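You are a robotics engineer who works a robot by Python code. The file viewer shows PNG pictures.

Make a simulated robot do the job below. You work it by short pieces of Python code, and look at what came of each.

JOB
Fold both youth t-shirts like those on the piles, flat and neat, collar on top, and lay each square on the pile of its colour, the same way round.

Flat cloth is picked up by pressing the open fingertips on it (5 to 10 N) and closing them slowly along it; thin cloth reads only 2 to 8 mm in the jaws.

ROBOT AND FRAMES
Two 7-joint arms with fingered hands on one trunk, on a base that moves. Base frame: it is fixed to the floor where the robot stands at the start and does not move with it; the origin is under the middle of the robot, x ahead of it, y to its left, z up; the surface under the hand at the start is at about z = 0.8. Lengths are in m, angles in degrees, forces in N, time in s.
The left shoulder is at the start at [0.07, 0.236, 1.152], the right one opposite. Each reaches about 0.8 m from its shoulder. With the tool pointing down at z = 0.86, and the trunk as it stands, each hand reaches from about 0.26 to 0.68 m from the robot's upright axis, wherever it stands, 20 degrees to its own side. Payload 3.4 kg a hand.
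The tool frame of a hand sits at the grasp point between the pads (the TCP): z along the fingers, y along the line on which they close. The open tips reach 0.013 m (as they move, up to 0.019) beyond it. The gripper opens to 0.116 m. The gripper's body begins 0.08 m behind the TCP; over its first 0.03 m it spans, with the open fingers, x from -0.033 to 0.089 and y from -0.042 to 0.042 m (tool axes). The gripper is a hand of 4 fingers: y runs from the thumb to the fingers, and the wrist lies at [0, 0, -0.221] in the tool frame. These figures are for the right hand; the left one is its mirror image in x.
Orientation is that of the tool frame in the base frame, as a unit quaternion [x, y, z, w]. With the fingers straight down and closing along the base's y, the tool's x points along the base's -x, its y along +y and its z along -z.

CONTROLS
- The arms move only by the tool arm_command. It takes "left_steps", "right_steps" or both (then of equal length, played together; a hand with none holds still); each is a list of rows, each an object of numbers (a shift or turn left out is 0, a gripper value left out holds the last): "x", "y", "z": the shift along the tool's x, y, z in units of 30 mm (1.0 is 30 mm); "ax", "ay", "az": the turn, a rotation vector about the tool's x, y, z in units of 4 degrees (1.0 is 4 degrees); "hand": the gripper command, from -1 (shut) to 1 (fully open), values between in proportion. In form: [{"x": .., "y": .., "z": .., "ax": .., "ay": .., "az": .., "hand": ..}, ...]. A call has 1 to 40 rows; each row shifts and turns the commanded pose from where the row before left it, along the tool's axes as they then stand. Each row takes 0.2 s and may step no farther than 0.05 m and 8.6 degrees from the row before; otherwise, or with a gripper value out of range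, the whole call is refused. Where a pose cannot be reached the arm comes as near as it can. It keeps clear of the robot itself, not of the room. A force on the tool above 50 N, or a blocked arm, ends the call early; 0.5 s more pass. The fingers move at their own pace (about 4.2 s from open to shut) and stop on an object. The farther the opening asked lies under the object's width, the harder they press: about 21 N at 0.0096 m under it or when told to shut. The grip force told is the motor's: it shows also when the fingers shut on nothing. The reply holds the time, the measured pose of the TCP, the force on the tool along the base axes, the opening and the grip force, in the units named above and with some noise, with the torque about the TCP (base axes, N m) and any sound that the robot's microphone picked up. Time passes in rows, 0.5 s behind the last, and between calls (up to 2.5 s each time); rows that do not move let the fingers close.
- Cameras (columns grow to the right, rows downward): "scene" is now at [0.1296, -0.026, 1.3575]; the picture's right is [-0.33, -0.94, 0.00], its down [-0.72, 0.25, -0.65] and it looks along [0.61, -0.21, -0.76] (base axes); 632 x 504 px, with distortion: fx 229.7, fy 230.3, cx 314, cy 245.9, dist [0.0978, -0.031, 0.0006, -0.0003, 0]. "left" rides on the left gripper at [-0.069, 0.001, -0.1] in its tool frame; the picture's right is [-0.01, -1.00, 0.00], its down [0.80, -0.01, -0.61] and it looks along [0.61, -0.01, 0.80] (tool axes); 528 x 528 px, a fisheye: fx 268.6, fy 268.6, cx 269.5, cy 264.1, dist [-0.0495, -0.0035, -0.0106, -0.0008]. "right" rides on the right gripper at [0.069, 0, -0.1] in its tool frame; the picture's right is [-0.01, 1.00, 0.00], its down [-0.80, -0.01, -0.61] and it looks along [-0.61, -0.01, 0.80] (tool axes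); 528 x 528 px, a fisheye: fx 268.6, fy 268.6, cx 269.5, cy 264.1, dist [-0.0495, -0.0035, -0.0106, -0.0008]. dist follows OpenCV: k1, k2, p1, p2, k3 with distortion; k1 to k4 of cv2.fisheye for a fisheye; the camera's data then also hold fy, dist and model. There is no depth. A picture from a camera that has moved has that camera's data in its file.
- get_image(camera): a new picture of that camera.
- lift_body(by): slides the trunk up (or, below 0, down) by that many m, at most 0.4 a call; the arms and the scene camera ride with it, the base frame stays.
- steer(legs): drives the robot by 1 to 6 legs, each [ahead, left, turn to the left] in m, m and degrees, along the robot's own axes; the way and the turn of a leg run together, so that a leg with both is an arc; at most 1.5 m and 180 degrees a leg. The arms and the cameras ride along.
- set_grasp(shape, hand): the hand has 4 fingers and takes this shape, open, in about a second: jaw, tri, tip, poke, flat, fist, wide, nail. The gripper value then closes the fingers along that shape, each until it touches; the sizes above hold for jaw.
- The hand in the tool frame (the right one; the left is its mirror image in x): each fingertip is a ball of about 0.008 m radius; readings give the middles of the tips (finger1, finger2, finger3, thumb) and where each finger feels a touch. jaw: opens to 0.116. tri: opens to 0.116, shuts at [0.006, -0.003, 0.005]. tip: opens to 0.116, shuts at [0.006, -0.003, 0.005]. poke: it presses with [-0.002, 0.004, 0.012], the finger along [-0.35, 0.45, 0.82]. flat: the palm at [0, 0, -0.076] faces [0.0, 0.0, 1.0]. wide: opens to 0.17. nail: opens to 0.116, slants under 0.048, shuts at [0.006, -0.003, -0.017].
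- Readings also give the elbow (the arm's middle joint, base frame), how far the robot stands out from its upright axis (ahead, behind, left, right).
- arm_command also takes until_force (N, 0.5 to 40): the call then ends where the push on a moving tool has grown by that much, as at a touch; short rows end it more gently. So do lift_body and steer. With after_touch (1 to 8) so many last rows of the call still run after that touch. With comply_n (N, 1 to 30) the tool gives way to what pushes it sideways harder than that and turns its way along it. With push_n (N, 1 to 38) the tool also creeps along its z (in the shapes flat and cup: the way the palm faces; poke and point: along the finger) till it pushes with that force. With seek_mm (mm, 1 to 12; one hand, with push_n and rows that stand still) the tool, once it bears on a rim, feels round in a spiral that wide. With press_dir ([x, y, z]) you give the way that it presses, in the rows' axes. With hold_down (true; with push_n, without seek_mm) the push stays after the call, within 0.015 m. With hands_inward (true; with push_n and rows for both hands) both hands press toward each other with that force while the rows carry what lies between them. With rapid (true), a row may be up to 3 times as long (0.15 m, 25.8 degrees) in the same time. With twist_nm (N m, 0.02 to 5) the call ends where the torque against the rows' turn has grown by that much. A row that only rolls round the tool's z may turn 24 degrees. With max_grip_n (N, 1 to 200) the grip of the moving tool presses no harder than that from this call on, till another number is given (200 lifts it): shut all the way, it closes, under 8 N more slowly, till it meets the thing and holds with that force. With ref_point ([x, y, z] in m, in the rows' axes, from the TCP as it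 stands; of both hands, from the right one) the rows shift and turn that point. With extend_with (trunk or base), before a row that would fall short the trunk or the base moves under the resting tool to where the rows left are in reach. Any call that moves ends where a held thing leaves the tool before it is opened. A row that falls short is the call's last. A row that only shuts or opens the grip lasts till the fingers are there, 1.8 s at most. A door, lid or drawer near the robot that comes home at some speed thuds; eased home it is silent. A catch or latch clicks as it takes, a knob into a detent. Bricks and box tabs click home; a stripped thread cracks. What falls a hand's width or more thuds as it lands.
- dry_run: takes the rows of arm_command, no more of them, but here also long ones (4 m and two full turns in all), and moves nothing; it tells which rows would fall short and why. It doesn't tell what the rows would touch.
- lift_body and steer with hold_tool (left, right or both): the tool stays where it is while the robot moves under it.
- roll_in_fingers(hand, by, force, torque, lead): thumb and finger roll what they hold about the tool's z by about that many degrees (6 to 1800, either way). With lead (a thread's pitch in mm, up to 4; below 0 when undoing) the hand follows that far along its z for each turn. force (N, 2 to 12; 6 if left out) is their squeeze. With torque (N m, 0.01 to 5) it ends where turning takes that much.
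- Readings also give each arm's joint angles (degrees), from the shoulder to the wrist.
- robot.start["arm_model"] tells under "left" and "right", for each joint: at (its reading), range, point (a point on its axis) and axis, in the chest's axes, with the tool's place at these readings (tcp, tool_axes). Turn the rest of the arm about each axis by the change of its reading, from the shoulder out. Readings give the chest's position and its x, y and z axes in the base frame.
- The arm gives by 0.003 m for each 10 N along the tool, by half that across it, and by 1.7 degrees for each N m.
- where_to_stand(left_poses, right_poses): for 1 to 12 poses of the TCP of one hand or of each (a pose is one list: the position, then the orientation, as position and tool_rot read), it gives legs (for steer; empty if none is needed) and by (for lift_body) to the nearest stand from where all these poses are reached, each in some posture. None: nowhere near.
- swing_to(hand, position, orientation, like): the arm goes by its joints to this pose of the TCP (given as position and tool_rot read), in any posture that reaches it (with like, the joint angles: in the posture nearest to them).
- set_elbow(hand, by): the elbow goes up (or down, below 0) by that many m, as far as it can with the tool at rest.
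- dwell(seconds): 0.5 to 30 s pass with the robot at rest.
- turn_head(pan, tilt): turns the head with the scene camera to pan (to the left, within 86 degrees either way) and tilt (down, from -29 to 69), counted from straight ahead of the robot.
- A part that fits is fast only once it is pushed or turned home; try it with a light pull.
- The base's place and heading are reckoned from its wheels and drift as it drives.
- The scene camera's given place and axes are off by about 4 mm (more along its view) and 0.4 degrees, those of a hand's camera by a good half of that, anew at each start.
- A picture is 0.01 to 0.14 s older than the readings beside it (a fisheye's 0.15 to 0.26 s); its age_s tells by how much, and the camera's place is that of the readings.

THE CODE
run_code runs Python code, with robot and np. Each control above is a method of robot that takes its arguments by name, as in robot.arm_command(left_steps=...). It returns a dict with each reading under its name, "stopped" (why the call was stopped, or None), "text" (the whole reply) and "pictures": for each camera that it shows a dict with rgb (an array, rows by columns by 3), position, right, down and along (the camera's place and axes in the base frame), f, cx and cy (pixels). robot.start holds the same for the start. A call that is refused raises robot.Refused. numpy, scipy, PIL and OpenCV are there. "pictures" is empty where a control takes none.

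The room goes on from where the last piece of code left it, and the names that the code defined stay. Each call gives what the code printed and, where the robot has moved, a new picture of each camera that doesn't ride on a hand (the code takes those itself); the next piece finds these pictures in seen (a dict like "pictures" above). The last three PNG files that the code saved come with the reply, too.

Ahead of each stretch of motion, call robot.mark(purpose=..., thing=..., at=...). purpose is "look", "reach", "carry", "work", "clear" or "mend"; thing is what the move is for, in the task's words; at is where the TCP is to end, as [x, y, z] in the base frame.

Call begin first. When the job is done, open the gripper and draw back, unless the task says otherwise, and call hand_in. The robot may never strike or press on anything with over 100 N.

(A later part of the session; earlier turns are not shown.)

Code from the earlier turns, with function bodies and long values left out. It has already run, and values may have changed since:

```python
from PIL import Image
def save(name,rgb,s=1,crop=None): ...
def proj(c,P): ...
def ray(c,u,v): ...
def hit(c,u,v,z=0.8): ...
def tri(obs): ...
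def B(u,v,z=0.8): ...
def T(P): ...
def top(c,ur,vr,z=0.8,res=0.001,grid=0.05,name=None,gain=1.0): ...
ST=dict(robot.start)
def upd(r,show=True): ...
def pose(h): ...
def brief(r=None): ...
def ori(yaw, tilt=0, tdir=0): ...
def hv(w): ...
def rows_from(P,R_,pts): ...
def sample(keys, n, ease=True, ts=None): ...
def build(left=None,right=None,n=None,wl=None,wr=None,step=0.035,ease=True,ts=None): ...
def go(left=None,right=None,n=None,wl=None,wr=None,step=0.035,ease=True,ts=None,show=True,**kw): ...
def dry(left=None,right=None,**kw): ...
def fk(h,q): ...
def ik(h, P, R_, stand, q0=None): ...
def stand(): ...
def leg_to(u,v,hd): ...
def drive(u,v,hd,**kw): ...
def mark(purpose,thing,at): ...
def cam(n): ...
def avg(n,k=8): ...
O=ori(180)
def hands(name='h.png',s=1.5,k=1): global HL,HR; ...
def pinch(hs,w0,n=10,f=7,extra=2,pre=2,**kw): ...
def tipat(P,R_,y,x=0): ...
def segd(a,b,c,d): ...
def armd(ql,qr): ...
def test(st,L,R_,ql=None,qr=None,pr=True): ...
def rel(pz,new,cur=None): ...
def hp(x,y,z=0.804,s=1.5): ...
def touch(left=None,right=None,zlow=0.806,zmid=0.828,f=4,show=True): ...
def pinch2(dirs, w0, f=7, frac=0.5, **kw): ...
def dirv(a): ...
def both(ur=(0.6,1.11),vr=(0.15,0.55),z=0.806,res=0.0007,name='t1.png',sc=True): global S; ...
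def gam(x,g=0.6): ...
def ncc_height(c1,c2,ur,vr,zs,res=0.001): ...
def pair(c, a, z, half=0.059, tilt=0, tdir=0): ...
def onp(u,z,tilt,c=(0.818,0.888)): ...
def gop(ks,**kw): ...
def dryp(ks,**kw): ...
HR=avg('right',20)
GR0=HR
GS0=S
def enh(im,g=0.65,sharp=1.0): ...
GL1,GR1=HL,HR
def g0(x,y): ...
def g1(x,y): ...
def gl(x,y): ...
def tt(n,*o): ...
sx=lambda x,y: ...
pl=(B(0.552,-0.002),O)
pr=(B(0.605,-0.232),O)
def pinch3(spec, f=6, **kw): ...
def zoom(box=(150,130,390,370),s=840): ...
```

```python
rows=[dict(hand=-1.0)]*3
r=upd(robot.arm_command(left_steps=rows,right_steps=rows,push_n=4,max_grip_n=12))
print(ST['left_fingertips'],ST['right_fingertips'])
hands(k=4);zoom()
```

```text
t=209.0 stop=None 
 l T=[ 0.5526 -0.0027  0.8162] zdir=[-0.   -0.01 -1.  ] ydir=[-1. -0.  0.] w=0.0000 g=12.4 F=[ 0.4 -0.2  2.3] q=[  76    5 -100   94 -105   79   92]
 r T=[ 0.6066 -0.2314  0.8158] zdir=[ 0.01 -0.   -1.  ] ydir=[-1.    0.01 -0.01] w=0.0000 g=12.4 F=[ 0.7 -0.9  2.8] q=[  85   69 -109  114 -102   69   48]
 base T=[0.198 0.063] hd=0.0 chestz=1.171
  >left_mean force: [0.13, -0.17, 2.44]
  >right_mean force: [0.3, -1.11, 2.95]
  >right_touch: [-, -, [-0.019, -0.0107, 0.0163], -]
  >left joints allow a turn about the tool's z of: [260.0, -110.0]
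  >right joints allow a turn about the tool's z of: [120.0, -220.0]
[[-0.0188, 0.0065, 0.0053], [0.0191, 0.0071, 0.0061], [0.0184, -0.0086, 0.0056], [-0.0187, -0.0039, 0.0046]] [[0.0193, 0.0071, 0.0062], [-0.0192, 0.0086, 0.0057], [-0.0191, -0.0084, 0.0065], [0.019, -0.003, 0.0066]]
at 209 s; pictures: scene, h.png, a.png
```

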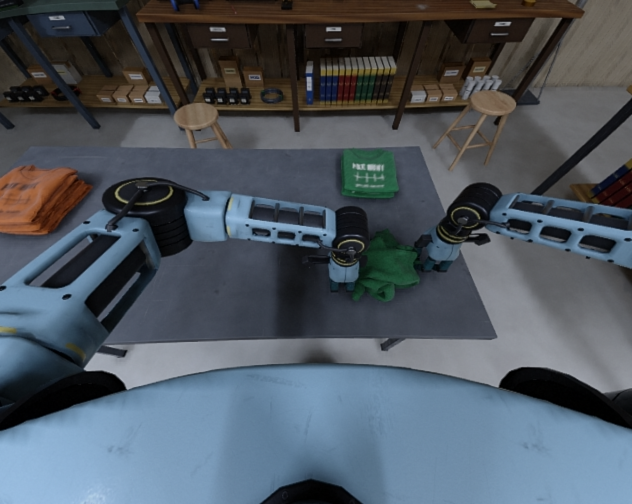

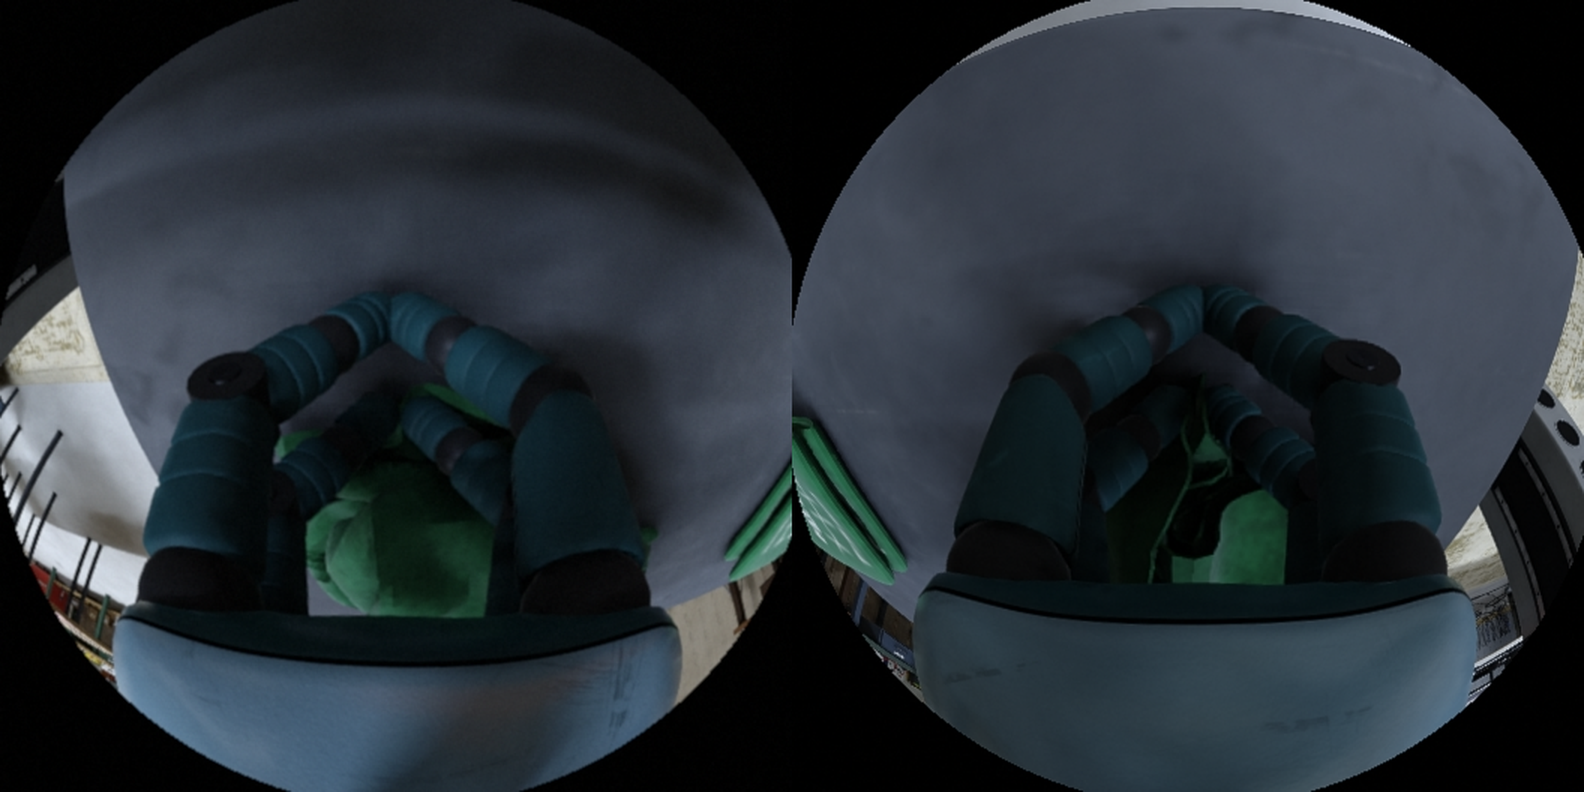

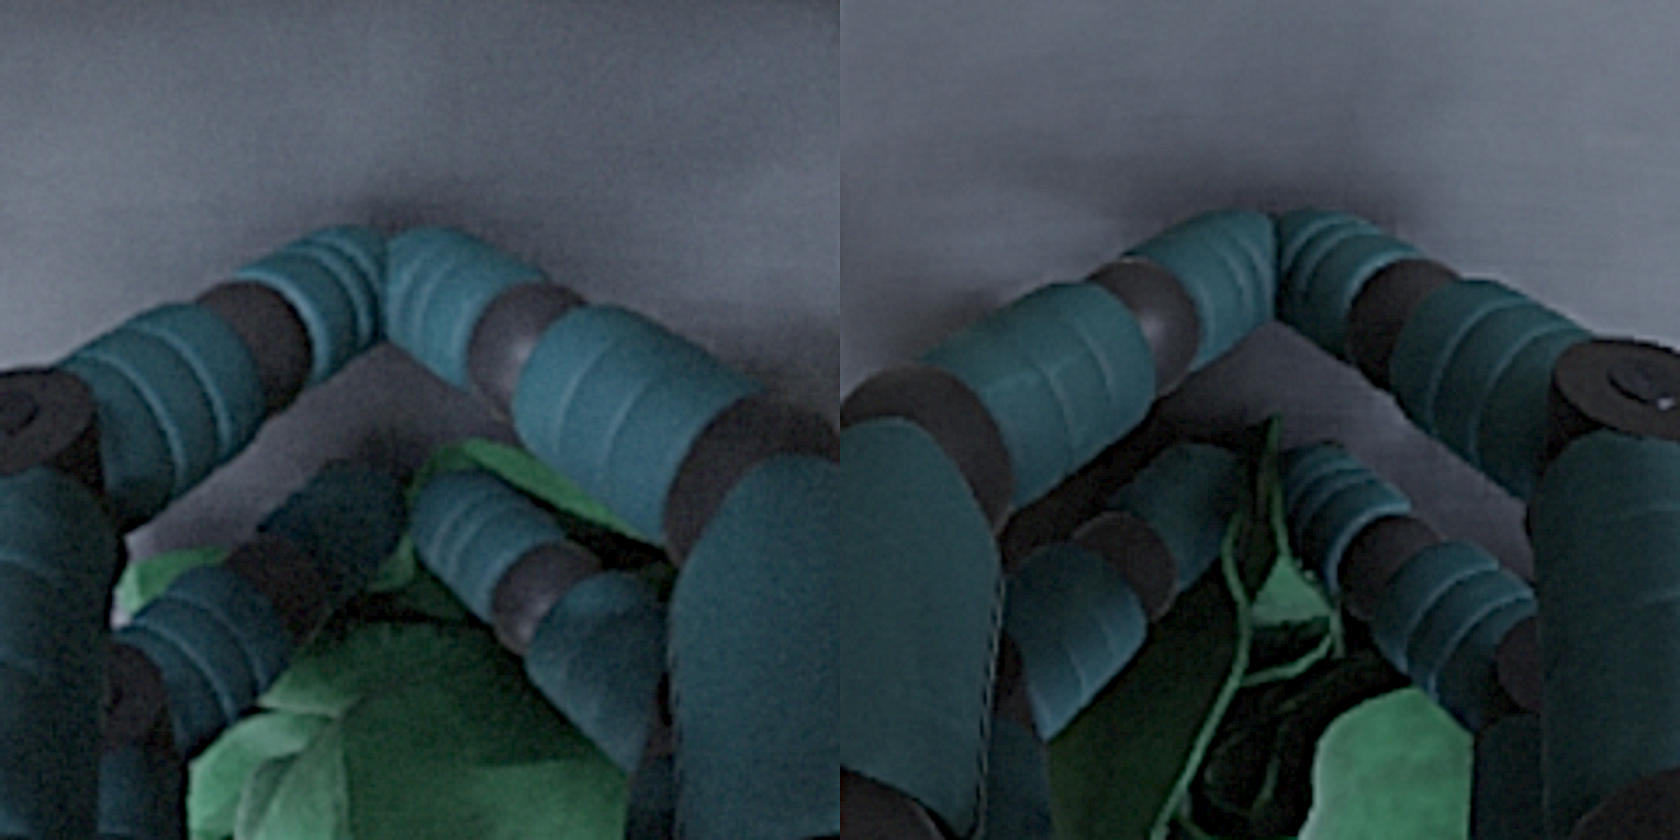

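```python
mark('work','green t-shirt (spread by the sleeves)',B(0.64,0.09,0.84))
kl=[(B(0.585,0.05,0.8145),O),(B(0.625,0.085,0.8145),O),(B(0.632,0.088,0.84),O)]
kr=[(B(0.625,-0.25,0.825),O),(B(0.645,-0.27,0.835),O),(B(0.65,-0.272,0.845),O)]
go(left=kl,right=kr,n=14,ts=[0,4,8,10])
hands(k=4);both(ur=(0.44,0.8),vr=(-0.33,0.15),z=0.815,res=0.0009)
```

```text
t=212.6 stop=None 
 l T=[0.6313 0.0875 0.8391] zdir=[-0. -0. -1.] ydir=[-1.  0.  0.] w=0.0000 g=11.8 F=[-0.1 -0.1 -0.3] q=[  80   20  -98   95 -100   80   76]
 r T=[ 0.6498 -0.2726  0.8444] zdir=[-0.  0. -1.] ydir=[-1. -0.  0.] w=0.0000 g=11.8 F=[ 0.3 -0.5 -0.1] q=[  88   68 -105  103  -95   73   35]
 base T=[0.198 0.063] hd=0.0 chestz=1.171
  >left joints allow a turn about the tool's z of: [240.0, -100.0]
  >right joints allow a turn about the tool's z of: [130.0, -200.0]
at 213 s; pictures: scene, h.png, t1.png
```

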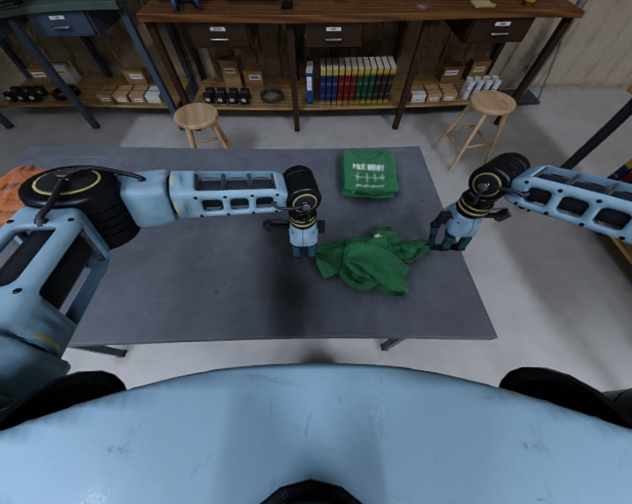

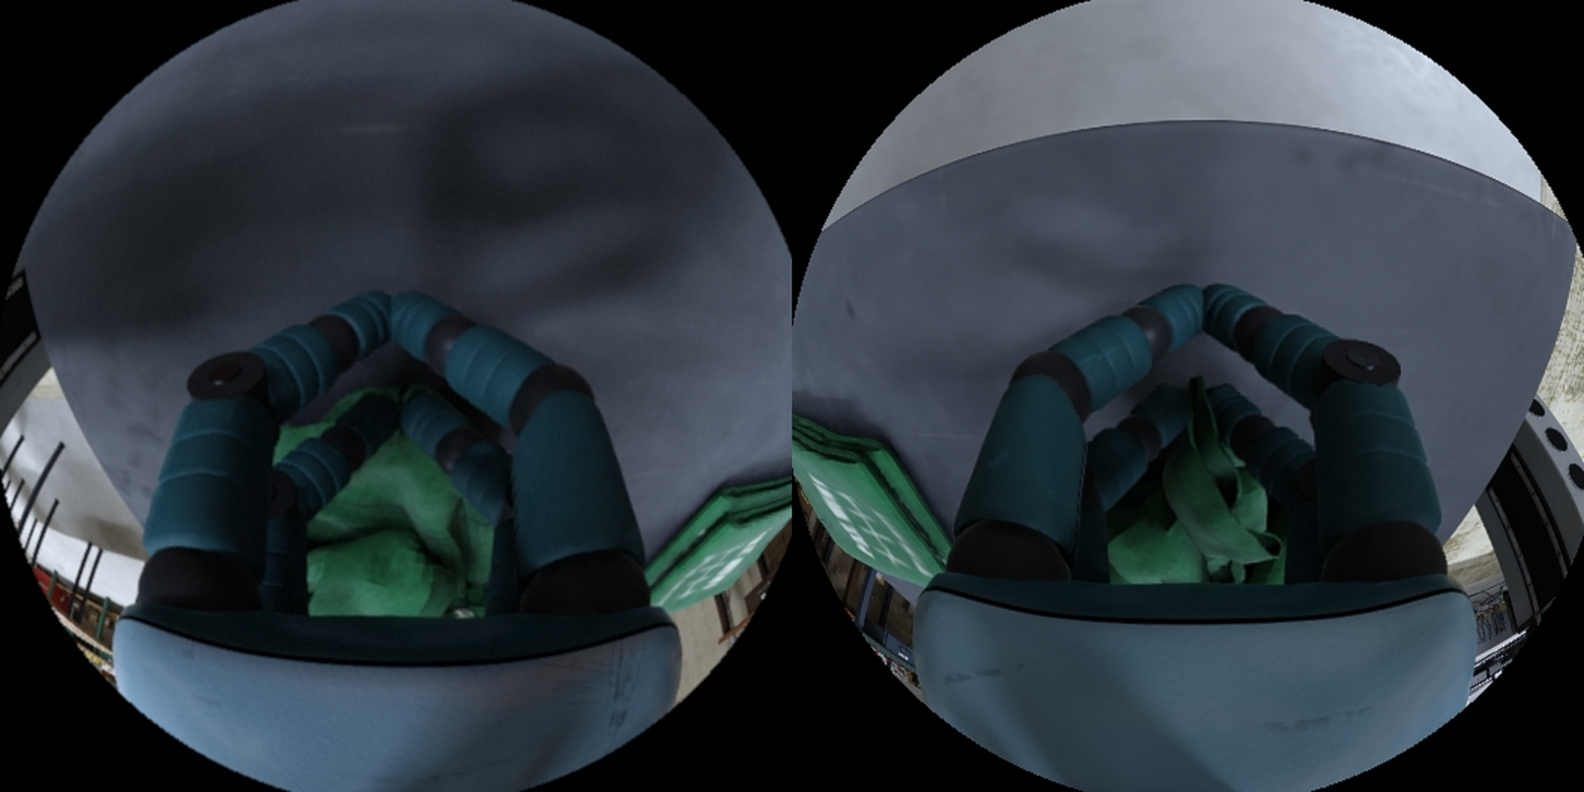

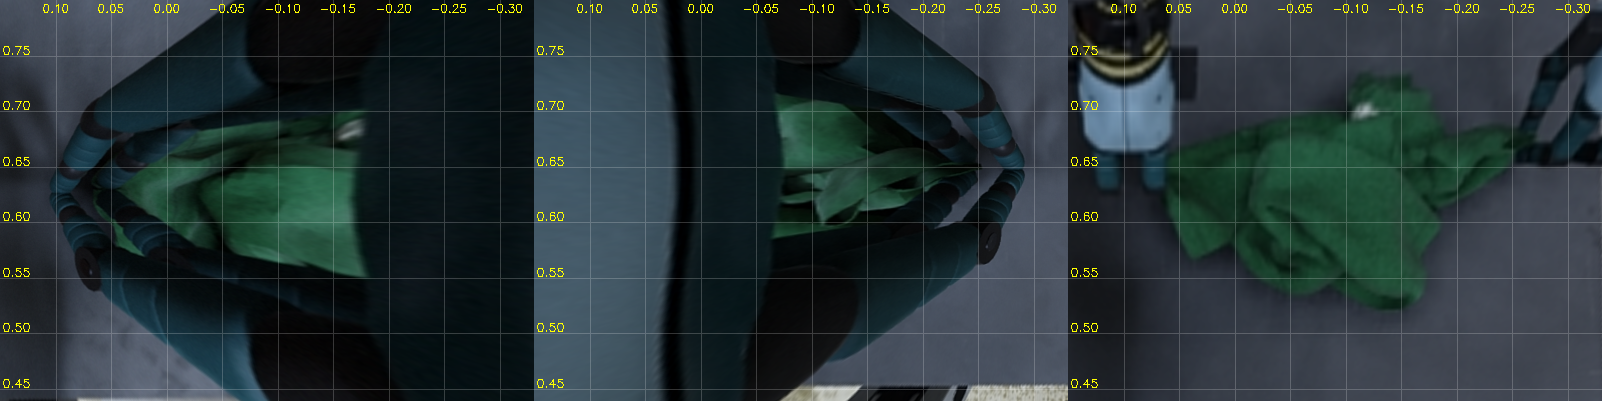

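```python
kl=[(B(0.70,0.16,0.85),O),(B(0.735,0.19,0.89),O),(B(0.735,0.20,0.96),O)]
kr=[(B(0.70,-0.275,0.85),O),(B(0.735,-0.272,0.89),O),(B(0.735,-0.265,0.96),O)]
go(left=kl,right=kr,n=18,ts=[0,4,7,10])
hands(k=4);S=avg('scene',6);Image.fromarray(enh(Image.fromarray(S['rgb']).crop((230,150,470,330)).resize((1200,900),Image.BICUBIC))).save('a.png')
```

```text
t=219.4 stop=None 
 l T=[0.7346 0.201  0.9604] zdir=[-0. -0. -1.] ydir=[-1.  0.  0.] w=0.0000 g=11.7 F=[ 0.3 -0.4 -0.7] q=[ 91  31 -89  81 -89  91  50]
 r T=[ 0.7343 -0.264   0.96  ] zdir=[ 0.  0. -1.] ydir=[-1.    0.01 -0.  ] w=0.0000 g=11.4 F=[ 0.4 -0.3  0.1] q=[ 98  55 -99  83 -85  88  28]
 base T=[0.198 0.063] hd=0.0 chestz=1.172
  >left joints allow a turn about the tool's z of: [220.0, -120.0]
  >right joints allow a turn about the tool's z of: [140.0, -200.0]
at 220 s; pictures: scene, h.png, a.png
```

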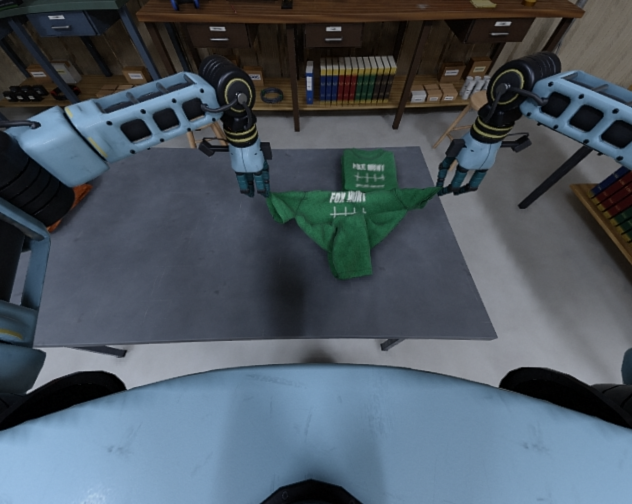

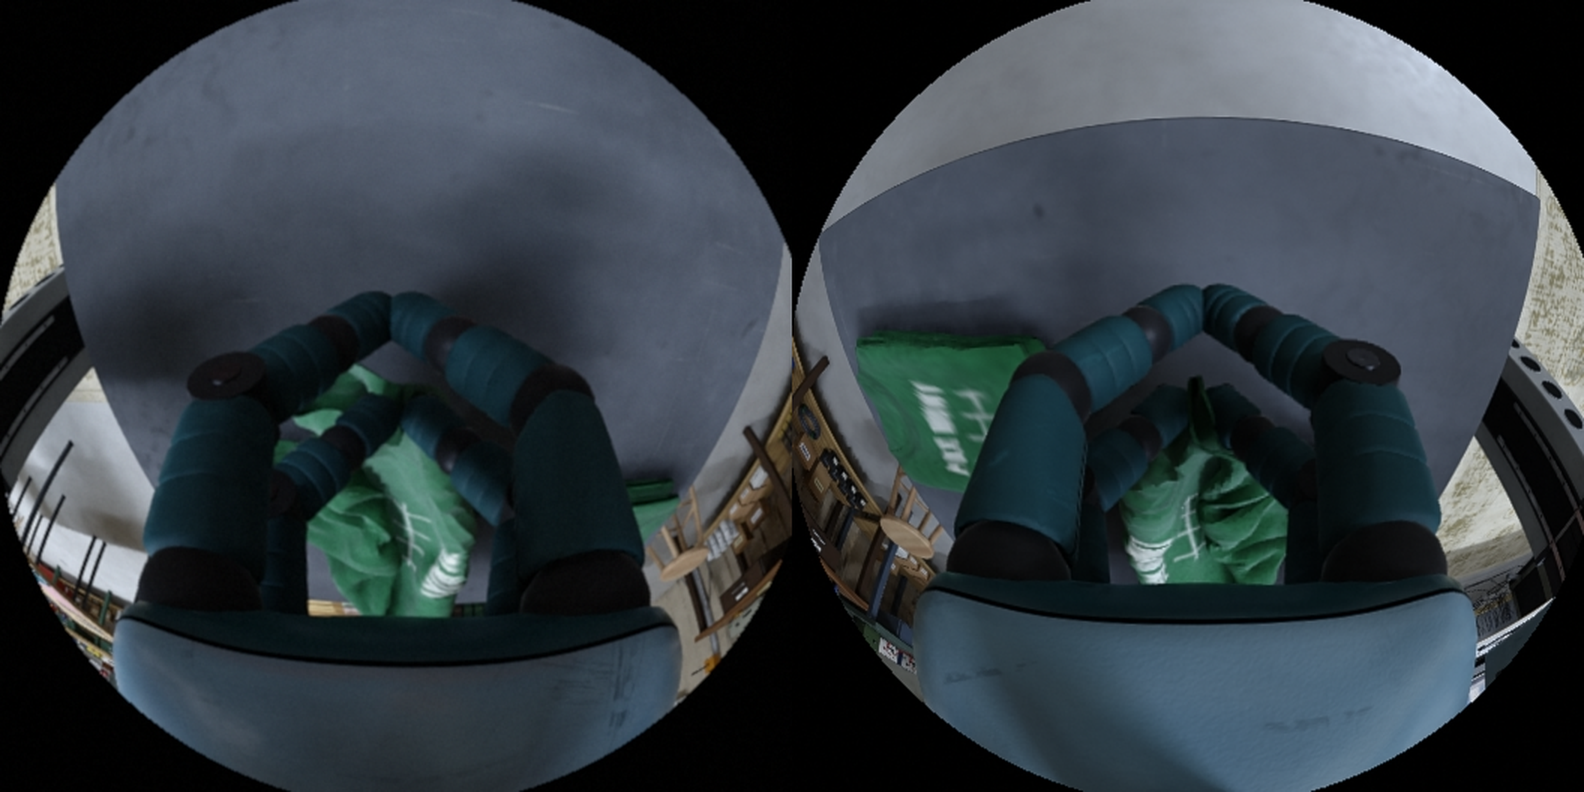

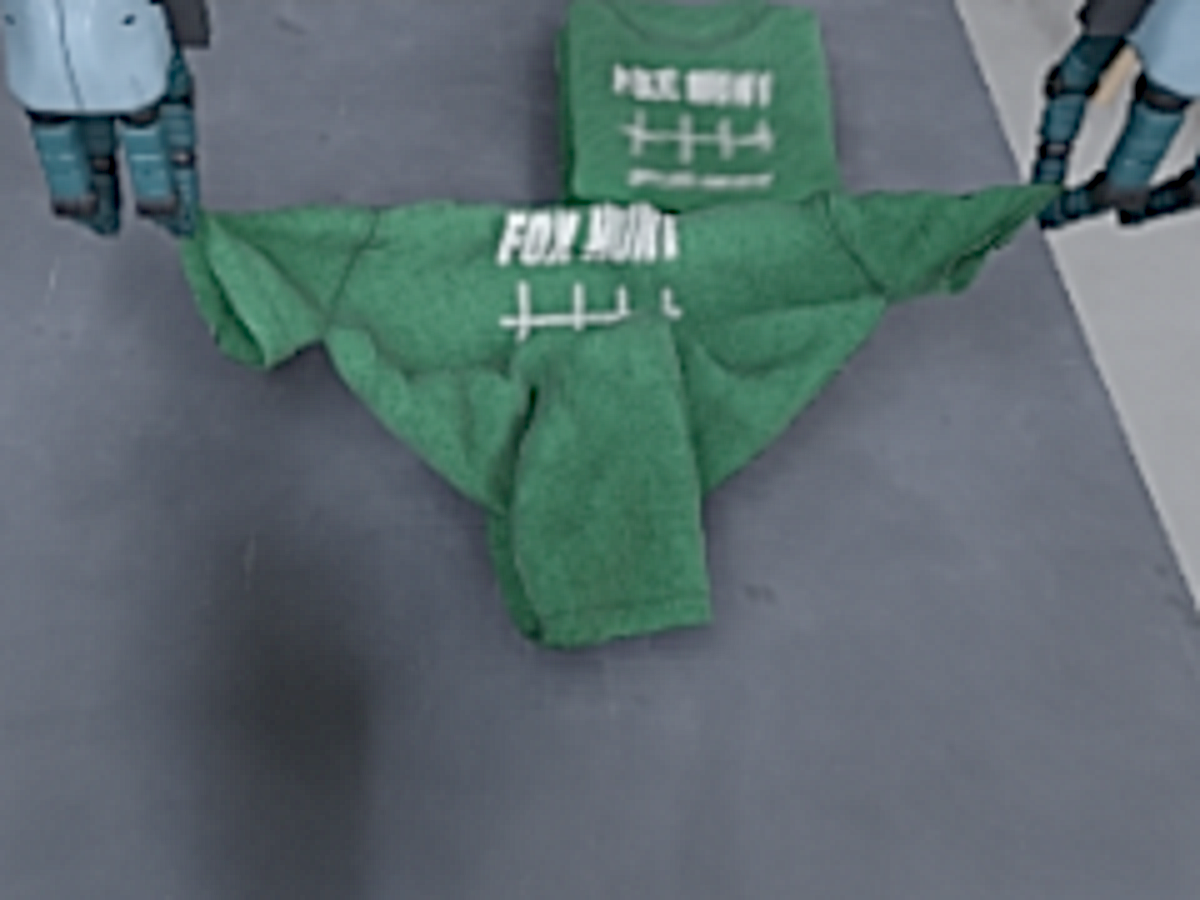

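```python
mark('work','green t-shirt (lift it to hang)',B(0.72,0.2,1.24))
kl=[(B(0.72,0.20,1.12),ori(180,8))];kr=[(B(0.72,-0.264,1.12),ori(180,8))]
go(left=kl,right=kr,step=0.022,show=False)
upd(robot.lift_body(by=0.13))
hands(k=4);S=avg('scene',6);Image.fromarray(enh(Image.fromarray(S['rgb']).crop((220,90,520,315)).resize((1200,900),Image.BICUBIC))).save('a.png')
```

```text
t=224.8 stop=None 
 l T=[0.7197 0.1986 1.2492] zdir=[ 0.14  0.01 -0.99] ydir=[-0.99 -0.01 -0.14] w=0.0000 g=12.4 F=[-0.  -0.2 -0.9] q=[107  32 -83  86 -84 102  55]
 r T=[ 0.7199 -0.264   1.2491] zdir=[ 0.13  0.   -0.99] ydir=[-0.99 -0.   -0.13] w=0.0000 g=12.1 F=[0.  0.2 0. ] q=[114  58 -92  86 -82 102  30]
 base T=[0.198 0.063] hd=0.0 chestz=1.302
at 226 s; pictures: scene, h.png, a.png
```

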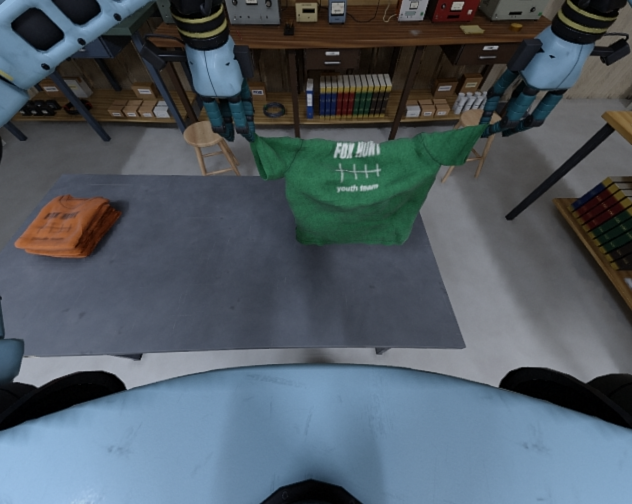

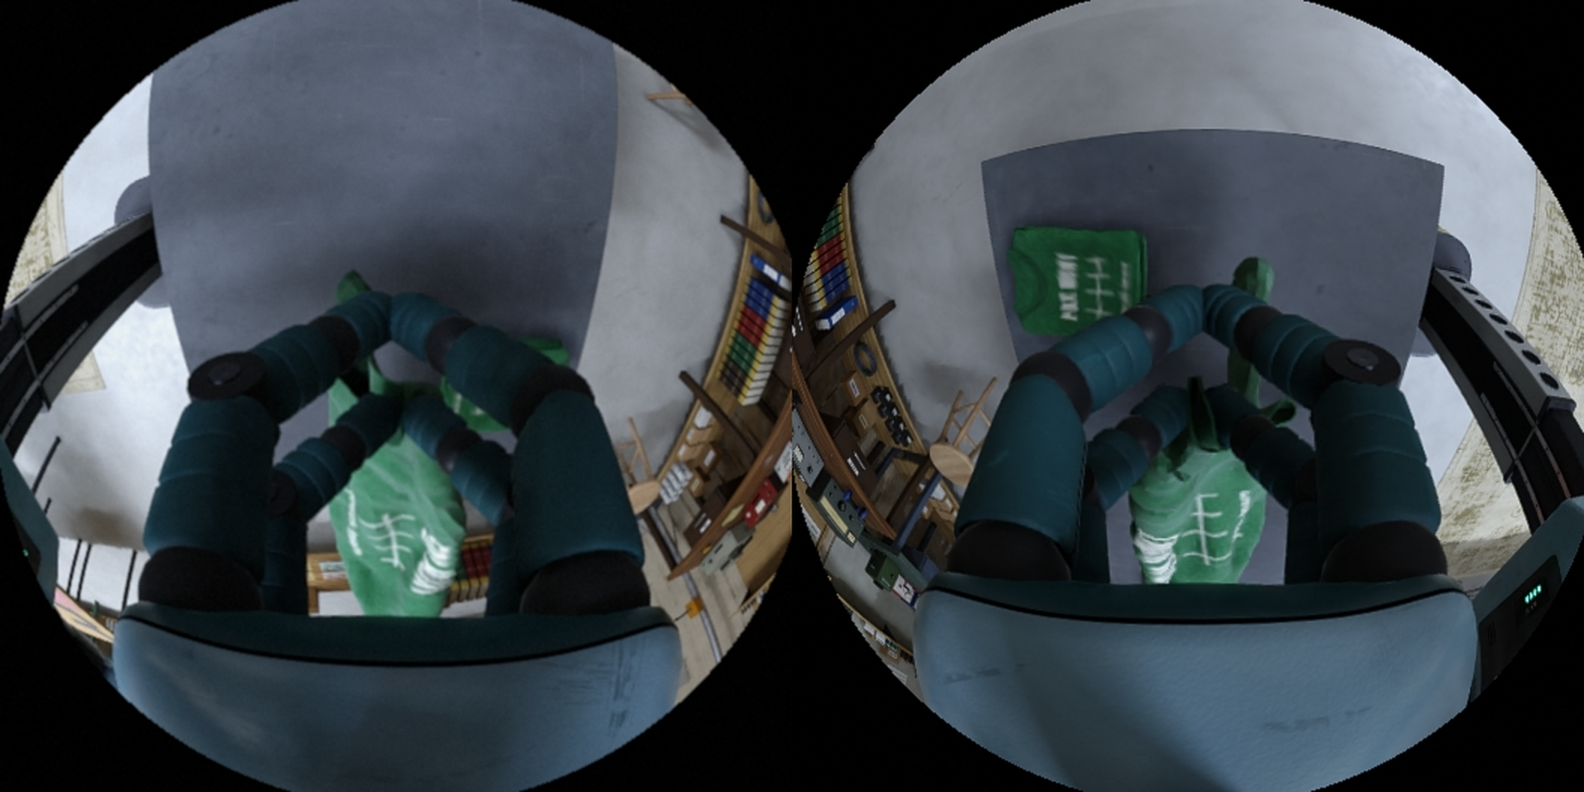

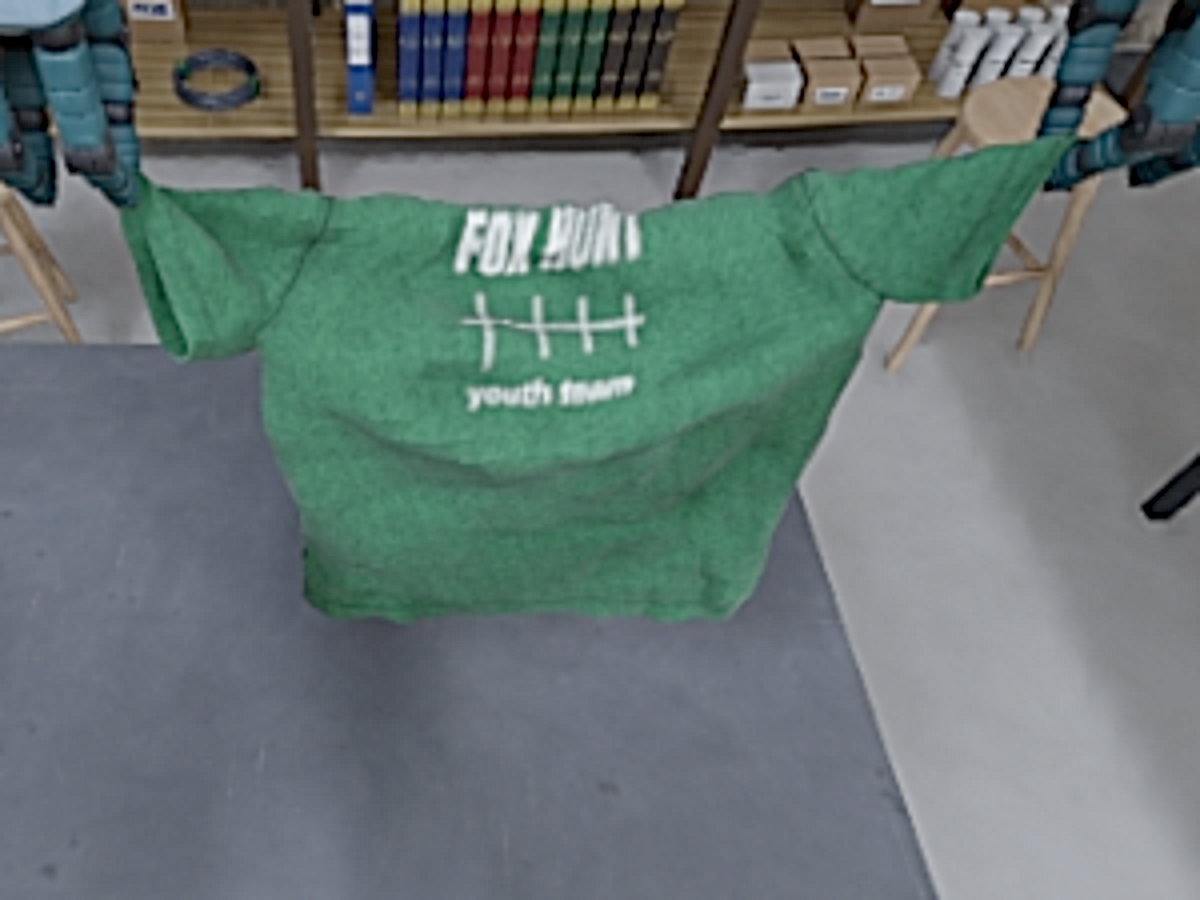

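```python
mark('carry','green t-shirt (lay it face down)',B(0.635,0.61,0.822))
drive(0.335,0.375,0)
VC=0.365
def sl(u,z,t,half=0.232): return pair((u,VC),0,z,half=half,tilt=t)
ks=[sl(0.96,1.245,20),sl(1.02,1.21,25)]
if dryp(ks,step=0.025):
    gop(ks,step=0.025)
    S=avg('scene',6);Image.fromarray(enh(Image.fromarray(S['rgb']).crop((170,70,470,295)).resize((1200,900),Image.BICUBIC))).save('a.png');hands(k=2)
```

```text
t=228.6 stop=None 
 l T=[0.8542 0.5133 1.25  ] zdir=[ 0.14  0.01 -0.99] ydir=[-0.99 -0.01 -0.14] w=0.0000 g=11.6 F=[-0.  -1.1 -0.5] q=[107  32 -83  86 -84 102  55]
 r T=[0.8572 0.0506 1.2501] zdir=[ 0.14 -0.   -0.99] ydir=[-0.99 -0.01 -0.14] w=0.0000 g=11.9 F=[ 0.7 -0.3  0.4] q=[114  58 -92  87 -82 102  30]
 base T=[0.332 0.378] hd=0.4 chestz=1.302
10 rows: every row is in reach
left fingertips at the last pose, as now bent (base frame): [[1.164, 0.236, 1.201], [1.151, 0.2, 1.202], [1.165, 0.195, 1.209], [1.173, 0.233, 1.207]]
right fingertips at the last pose, as now bent (base frame): [[0.994, -0.236, 1.202], [1.006, -0.2, 1.201], [1.021, -0.205, 1.209], [1.003, -0.239, 1.206]]
t=232.0 stop=None 
 l T=[1.0201 0.5972 1.2101] zdir=[ 0.42 -0.   -0.91] ydir=[-0.91 -0.   -0.42] w=0.0000 g=12.1 F=[ 0.6 -1.5 -0.4] q=[ 100   28  -86   58 -100   80   30]
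 r T=[1.0194 0.1338 1.2102] zdir=[ 0.42  0.   -0.91] ydir=[-0.91 -0.   -0.42] w=0.0000 g=11.9 F=[0.  0.5 1. ] q=[104  33 -92  60 -94  78  28]
 base T=[0.332 0.378] hd=0.4 chestz=1.302
  >left joints allow a turn about the tool's z of: [200.0, -140.0]
  >right joints allow a turn about the tool's z of: [140.0, -200.0]
at 232 s; pictures: scene, a.png, h.png
```

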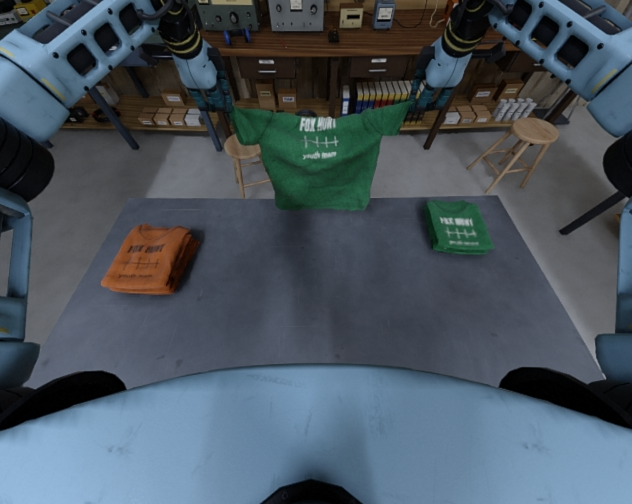

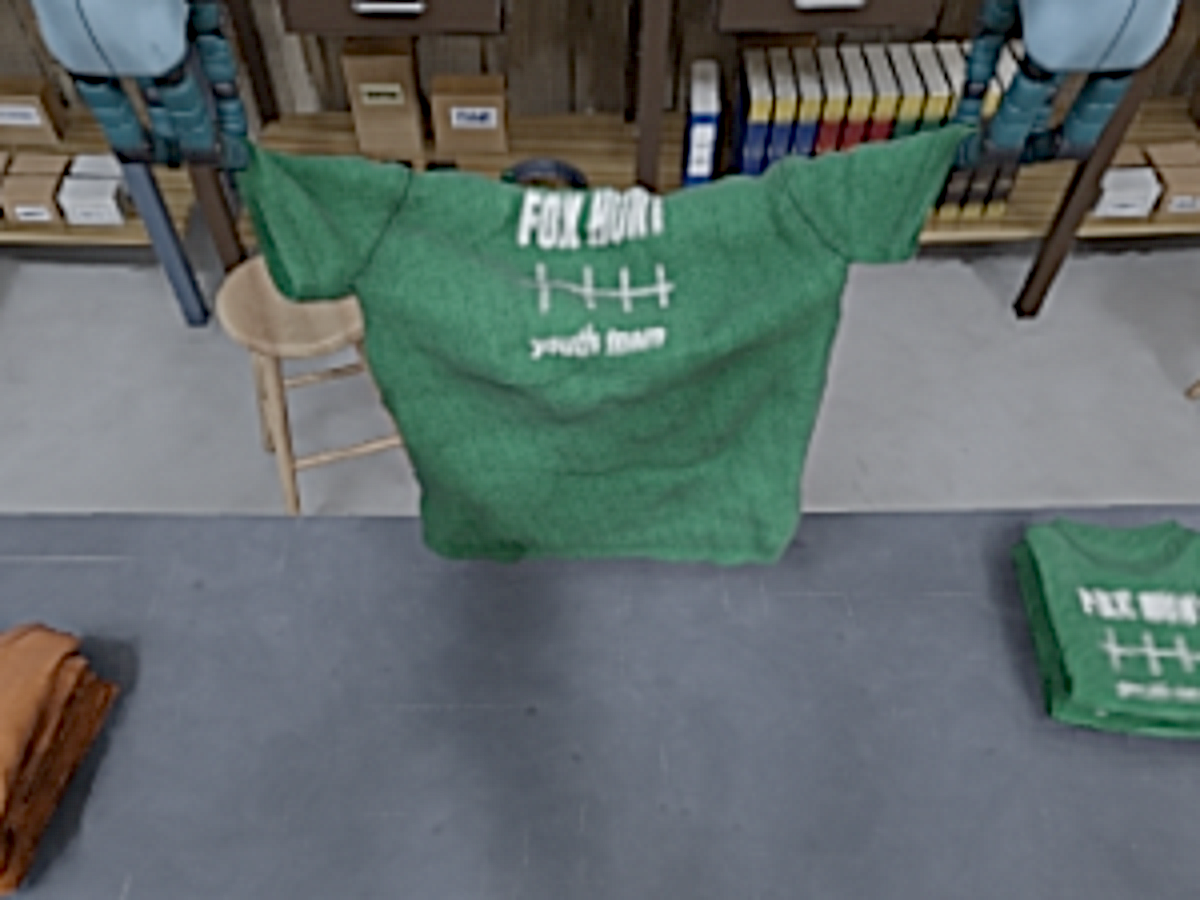

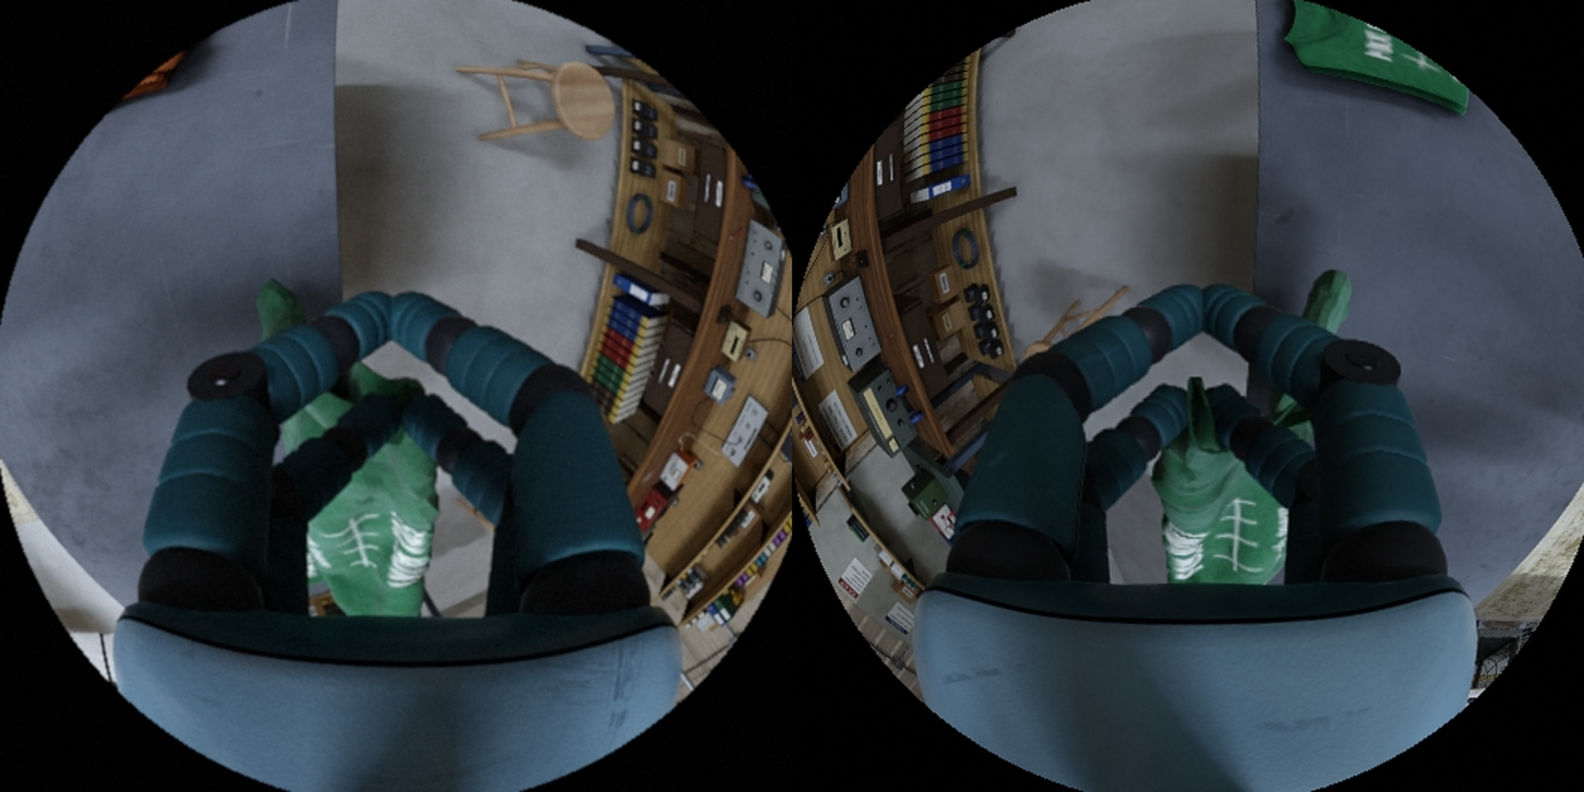

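```python
ks=[sl(1.005,1.175,24),sl(0.955,1.145,22,0.235),sl(0.87,1.075,17,0.24),sl(0.77,0.975,11,0.245),sl(0.68,0.875,5,0.25),sl(0.635,0.83,1,0.254),sl(0.612,0.822,0,0.256)]
if dryp(ks,step=0.024):
    gop(ks,step=0.024)
    hands(k=2);S=avg('scene',6);Image.fromarray(enh(top(S,(0.48,1.1),(0.03,0.7),z=0.805,res=0.0007))).save('t1.png')
```

```text
30 rows: every row is in reach
left fingertips at the last pose, as now bent (base frame): [[0.787, 0.398, 0.815], [0.775, 0.362, 0.815], [0.789, 0.357, 0.815], [0.797, 0.394, 0.816]]
right fingertips at the last pose, as now bent (base frame): [[0.601, -0.12, 0.815], [0.613, -0.084, 0.815], [0.629, -0.09, 0.815], [0.61, -0.123, 0.815]]
t=241.8 stop=None 
 l T=[0.6118 0.6217 0.8203] zdir=[-0.  0. -1.] ydir=[-1. -0.  0.] w=0.0000 g=12.0 F=[-0.  -0.8  0.4] q=[  59   64 -113  121 -134   58   73]
 r T=[0.6121 0.1098 0.8212] zdir=[ 0. -0. -1.] ydir=[-1.  0. -0.] w=0.0000 g=11.8 F=[1.  0.1 0.2] q=[  67   68 -122  122 -133   53   72]
 base T=[0.332 0.378] hd=0.4 chestz=1.302
  >left joints allow a turn about the tool's z of: [260.0, -110.0]
  >right joints allow a turn about the tool's z of: [100.0, -250.0]
at 242 s; pictures: scene, h.png, t1.png
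```

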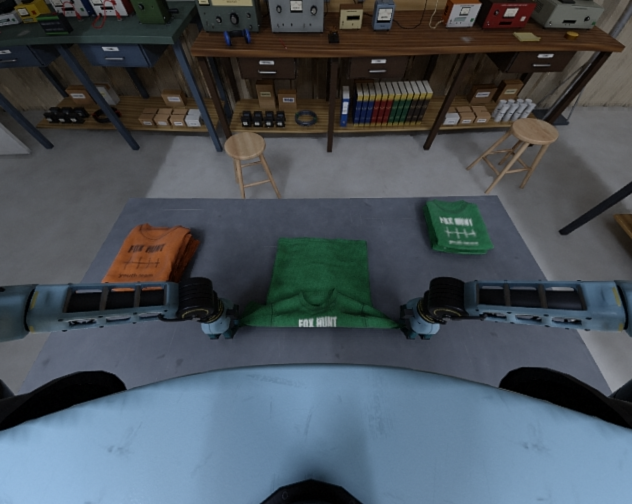

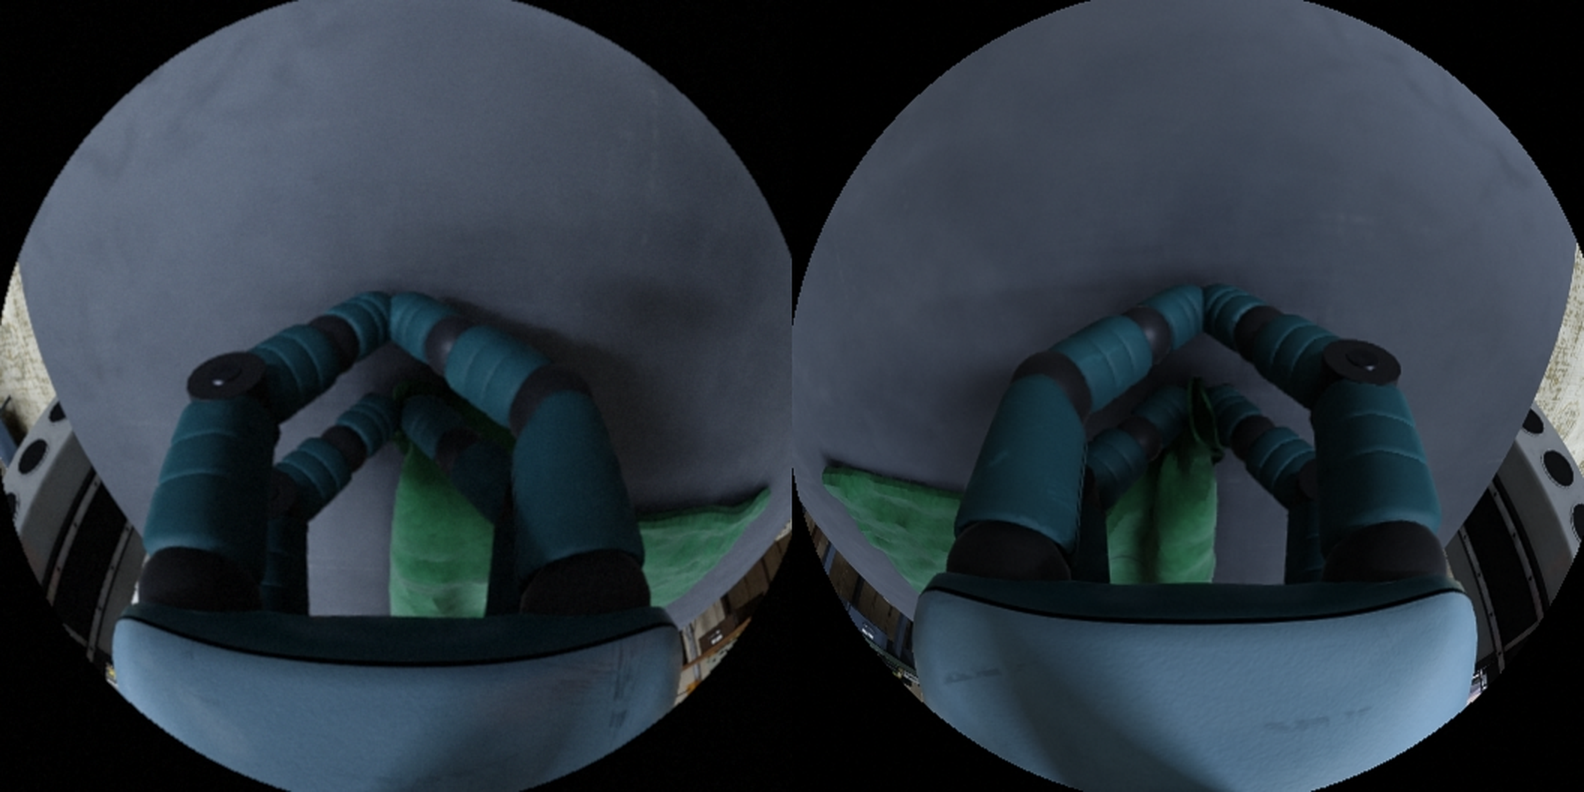

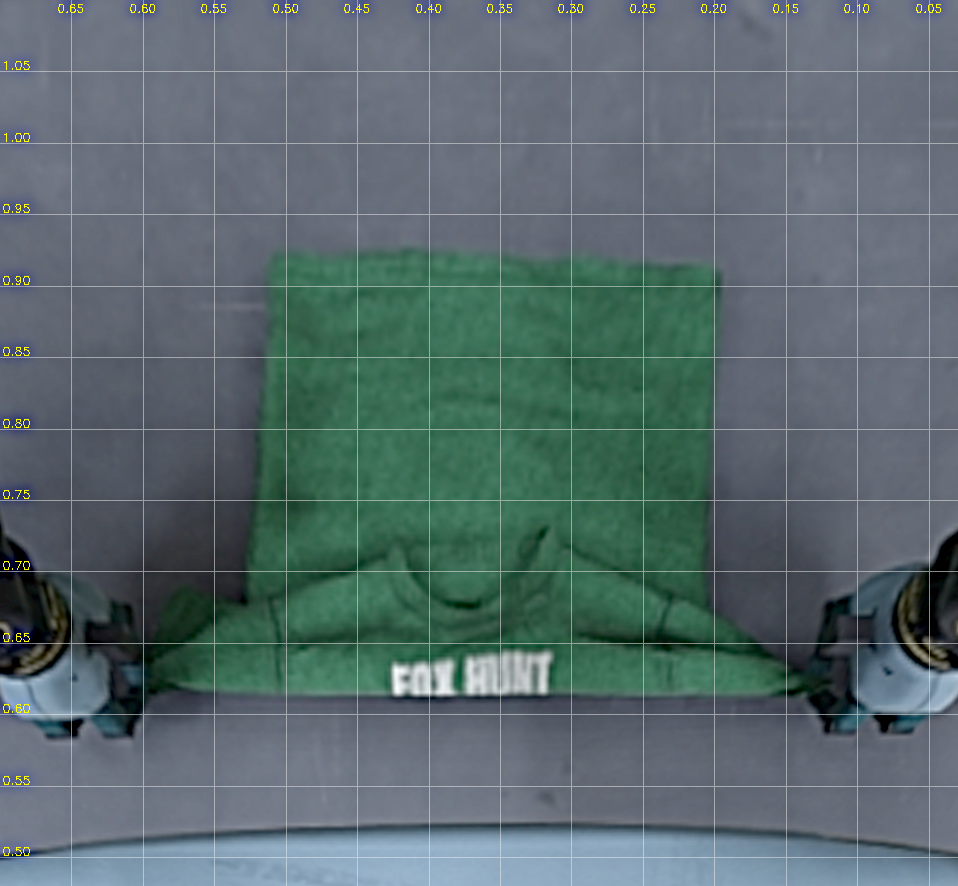

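```python
def sw(u,z,t,half=0.062,vc=0.367,y=-0.048):
    Ro=ori(180,t,180);return tipat(B(u,vc+half,z),Ro,y),tipat(B(u,vc-half,z),Ro,y)
mark('clear','green t-shirt sleeves',B(0.612,0.635,0.86))
gop([sl(0.612,0.823,0,0.257),sl(0.612,0.835,0,0.268)],n=7,ts=[0,5,7],ease=False,wl=0.04,wr=0.04,show=False)
mark('reach','green t-shirt collar',B(0.715,0.429,0.84))
ks=[sl(0.63,0.875,0,0.26),sw(0.745,0.875,18,0.10),sw(0.76,0.84,24)]
if dryp(ks,step=0.04):
    gop(ks,step=0.04,wl=0.08,wr=0.08)
    hands(k=3);both(ur=(0.5,0.95),vr=(0.08,0.66),z=0.808,res=0.001)
    dryp([sw(0.75,0.8155,25),sw(0.49,0.8155,25)],step=0.02)
```

```text
11 rows: every row is in reach
left fingertips at the last pose, as now bent (base frame): [[0.801, 0.188, 0.872], [0.788, 0.152, 0.873], [0.836, 0.135, 0.85], [0.849, 0.171, 0.85]]
right fingertips at the last pose, as now bent (base frame): [[0.748, 0.035, 0.87], [0.761, 0.07, 0.871], [0.809, 0.053, 0.848], [0.796, 0.017, 0.847]]
t=247.7 stop=None 
 l T=[0.7166 0.429  0.8654] zdir=[-0.41  0.   -0.91] ydir=[-0.91  0.01  0.41] w=0.0797 g=0.0 F=[-0.3  0.8  0.3] q=[ 66  16 -98  72 -88  82  56]
 r T=[0.7193 0.3048 0.8629] zdir=[-0.41 -0.   -0.91] ydir=[-0.91  0.    0.41] w=0.0791 g=0.1 F=[-0.9 -1.4  0. ] q=[  70   19 -106   75  -82   77   55]
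 base T=[0.332 0.378] hd=0.4 chestz=1.302
  >left joints allow a turn about the tool's z of: [220.0, -120.0]
  >right joints allow a turn about the tool's z of: [120.0, -220.0]
21 rows: every row is in reach
left fingertips at the last pose, as now bent (base frame): [[0.532, 0.284, 0.856], [0.519, 0.249, 0.855], [0.6, 0.22, 0.815], [0.614, 0.255, 0.815]]
right fingertips at the last pose, as now bent (base frame): [[0.477, 0.134, 0.856], [0.491, 0.169, 0.857], [0.571, 0.14, 0.816], [0.558, 0.104, 0.816]]
at 248 s; pictures: scene, h.png, t1.png
```

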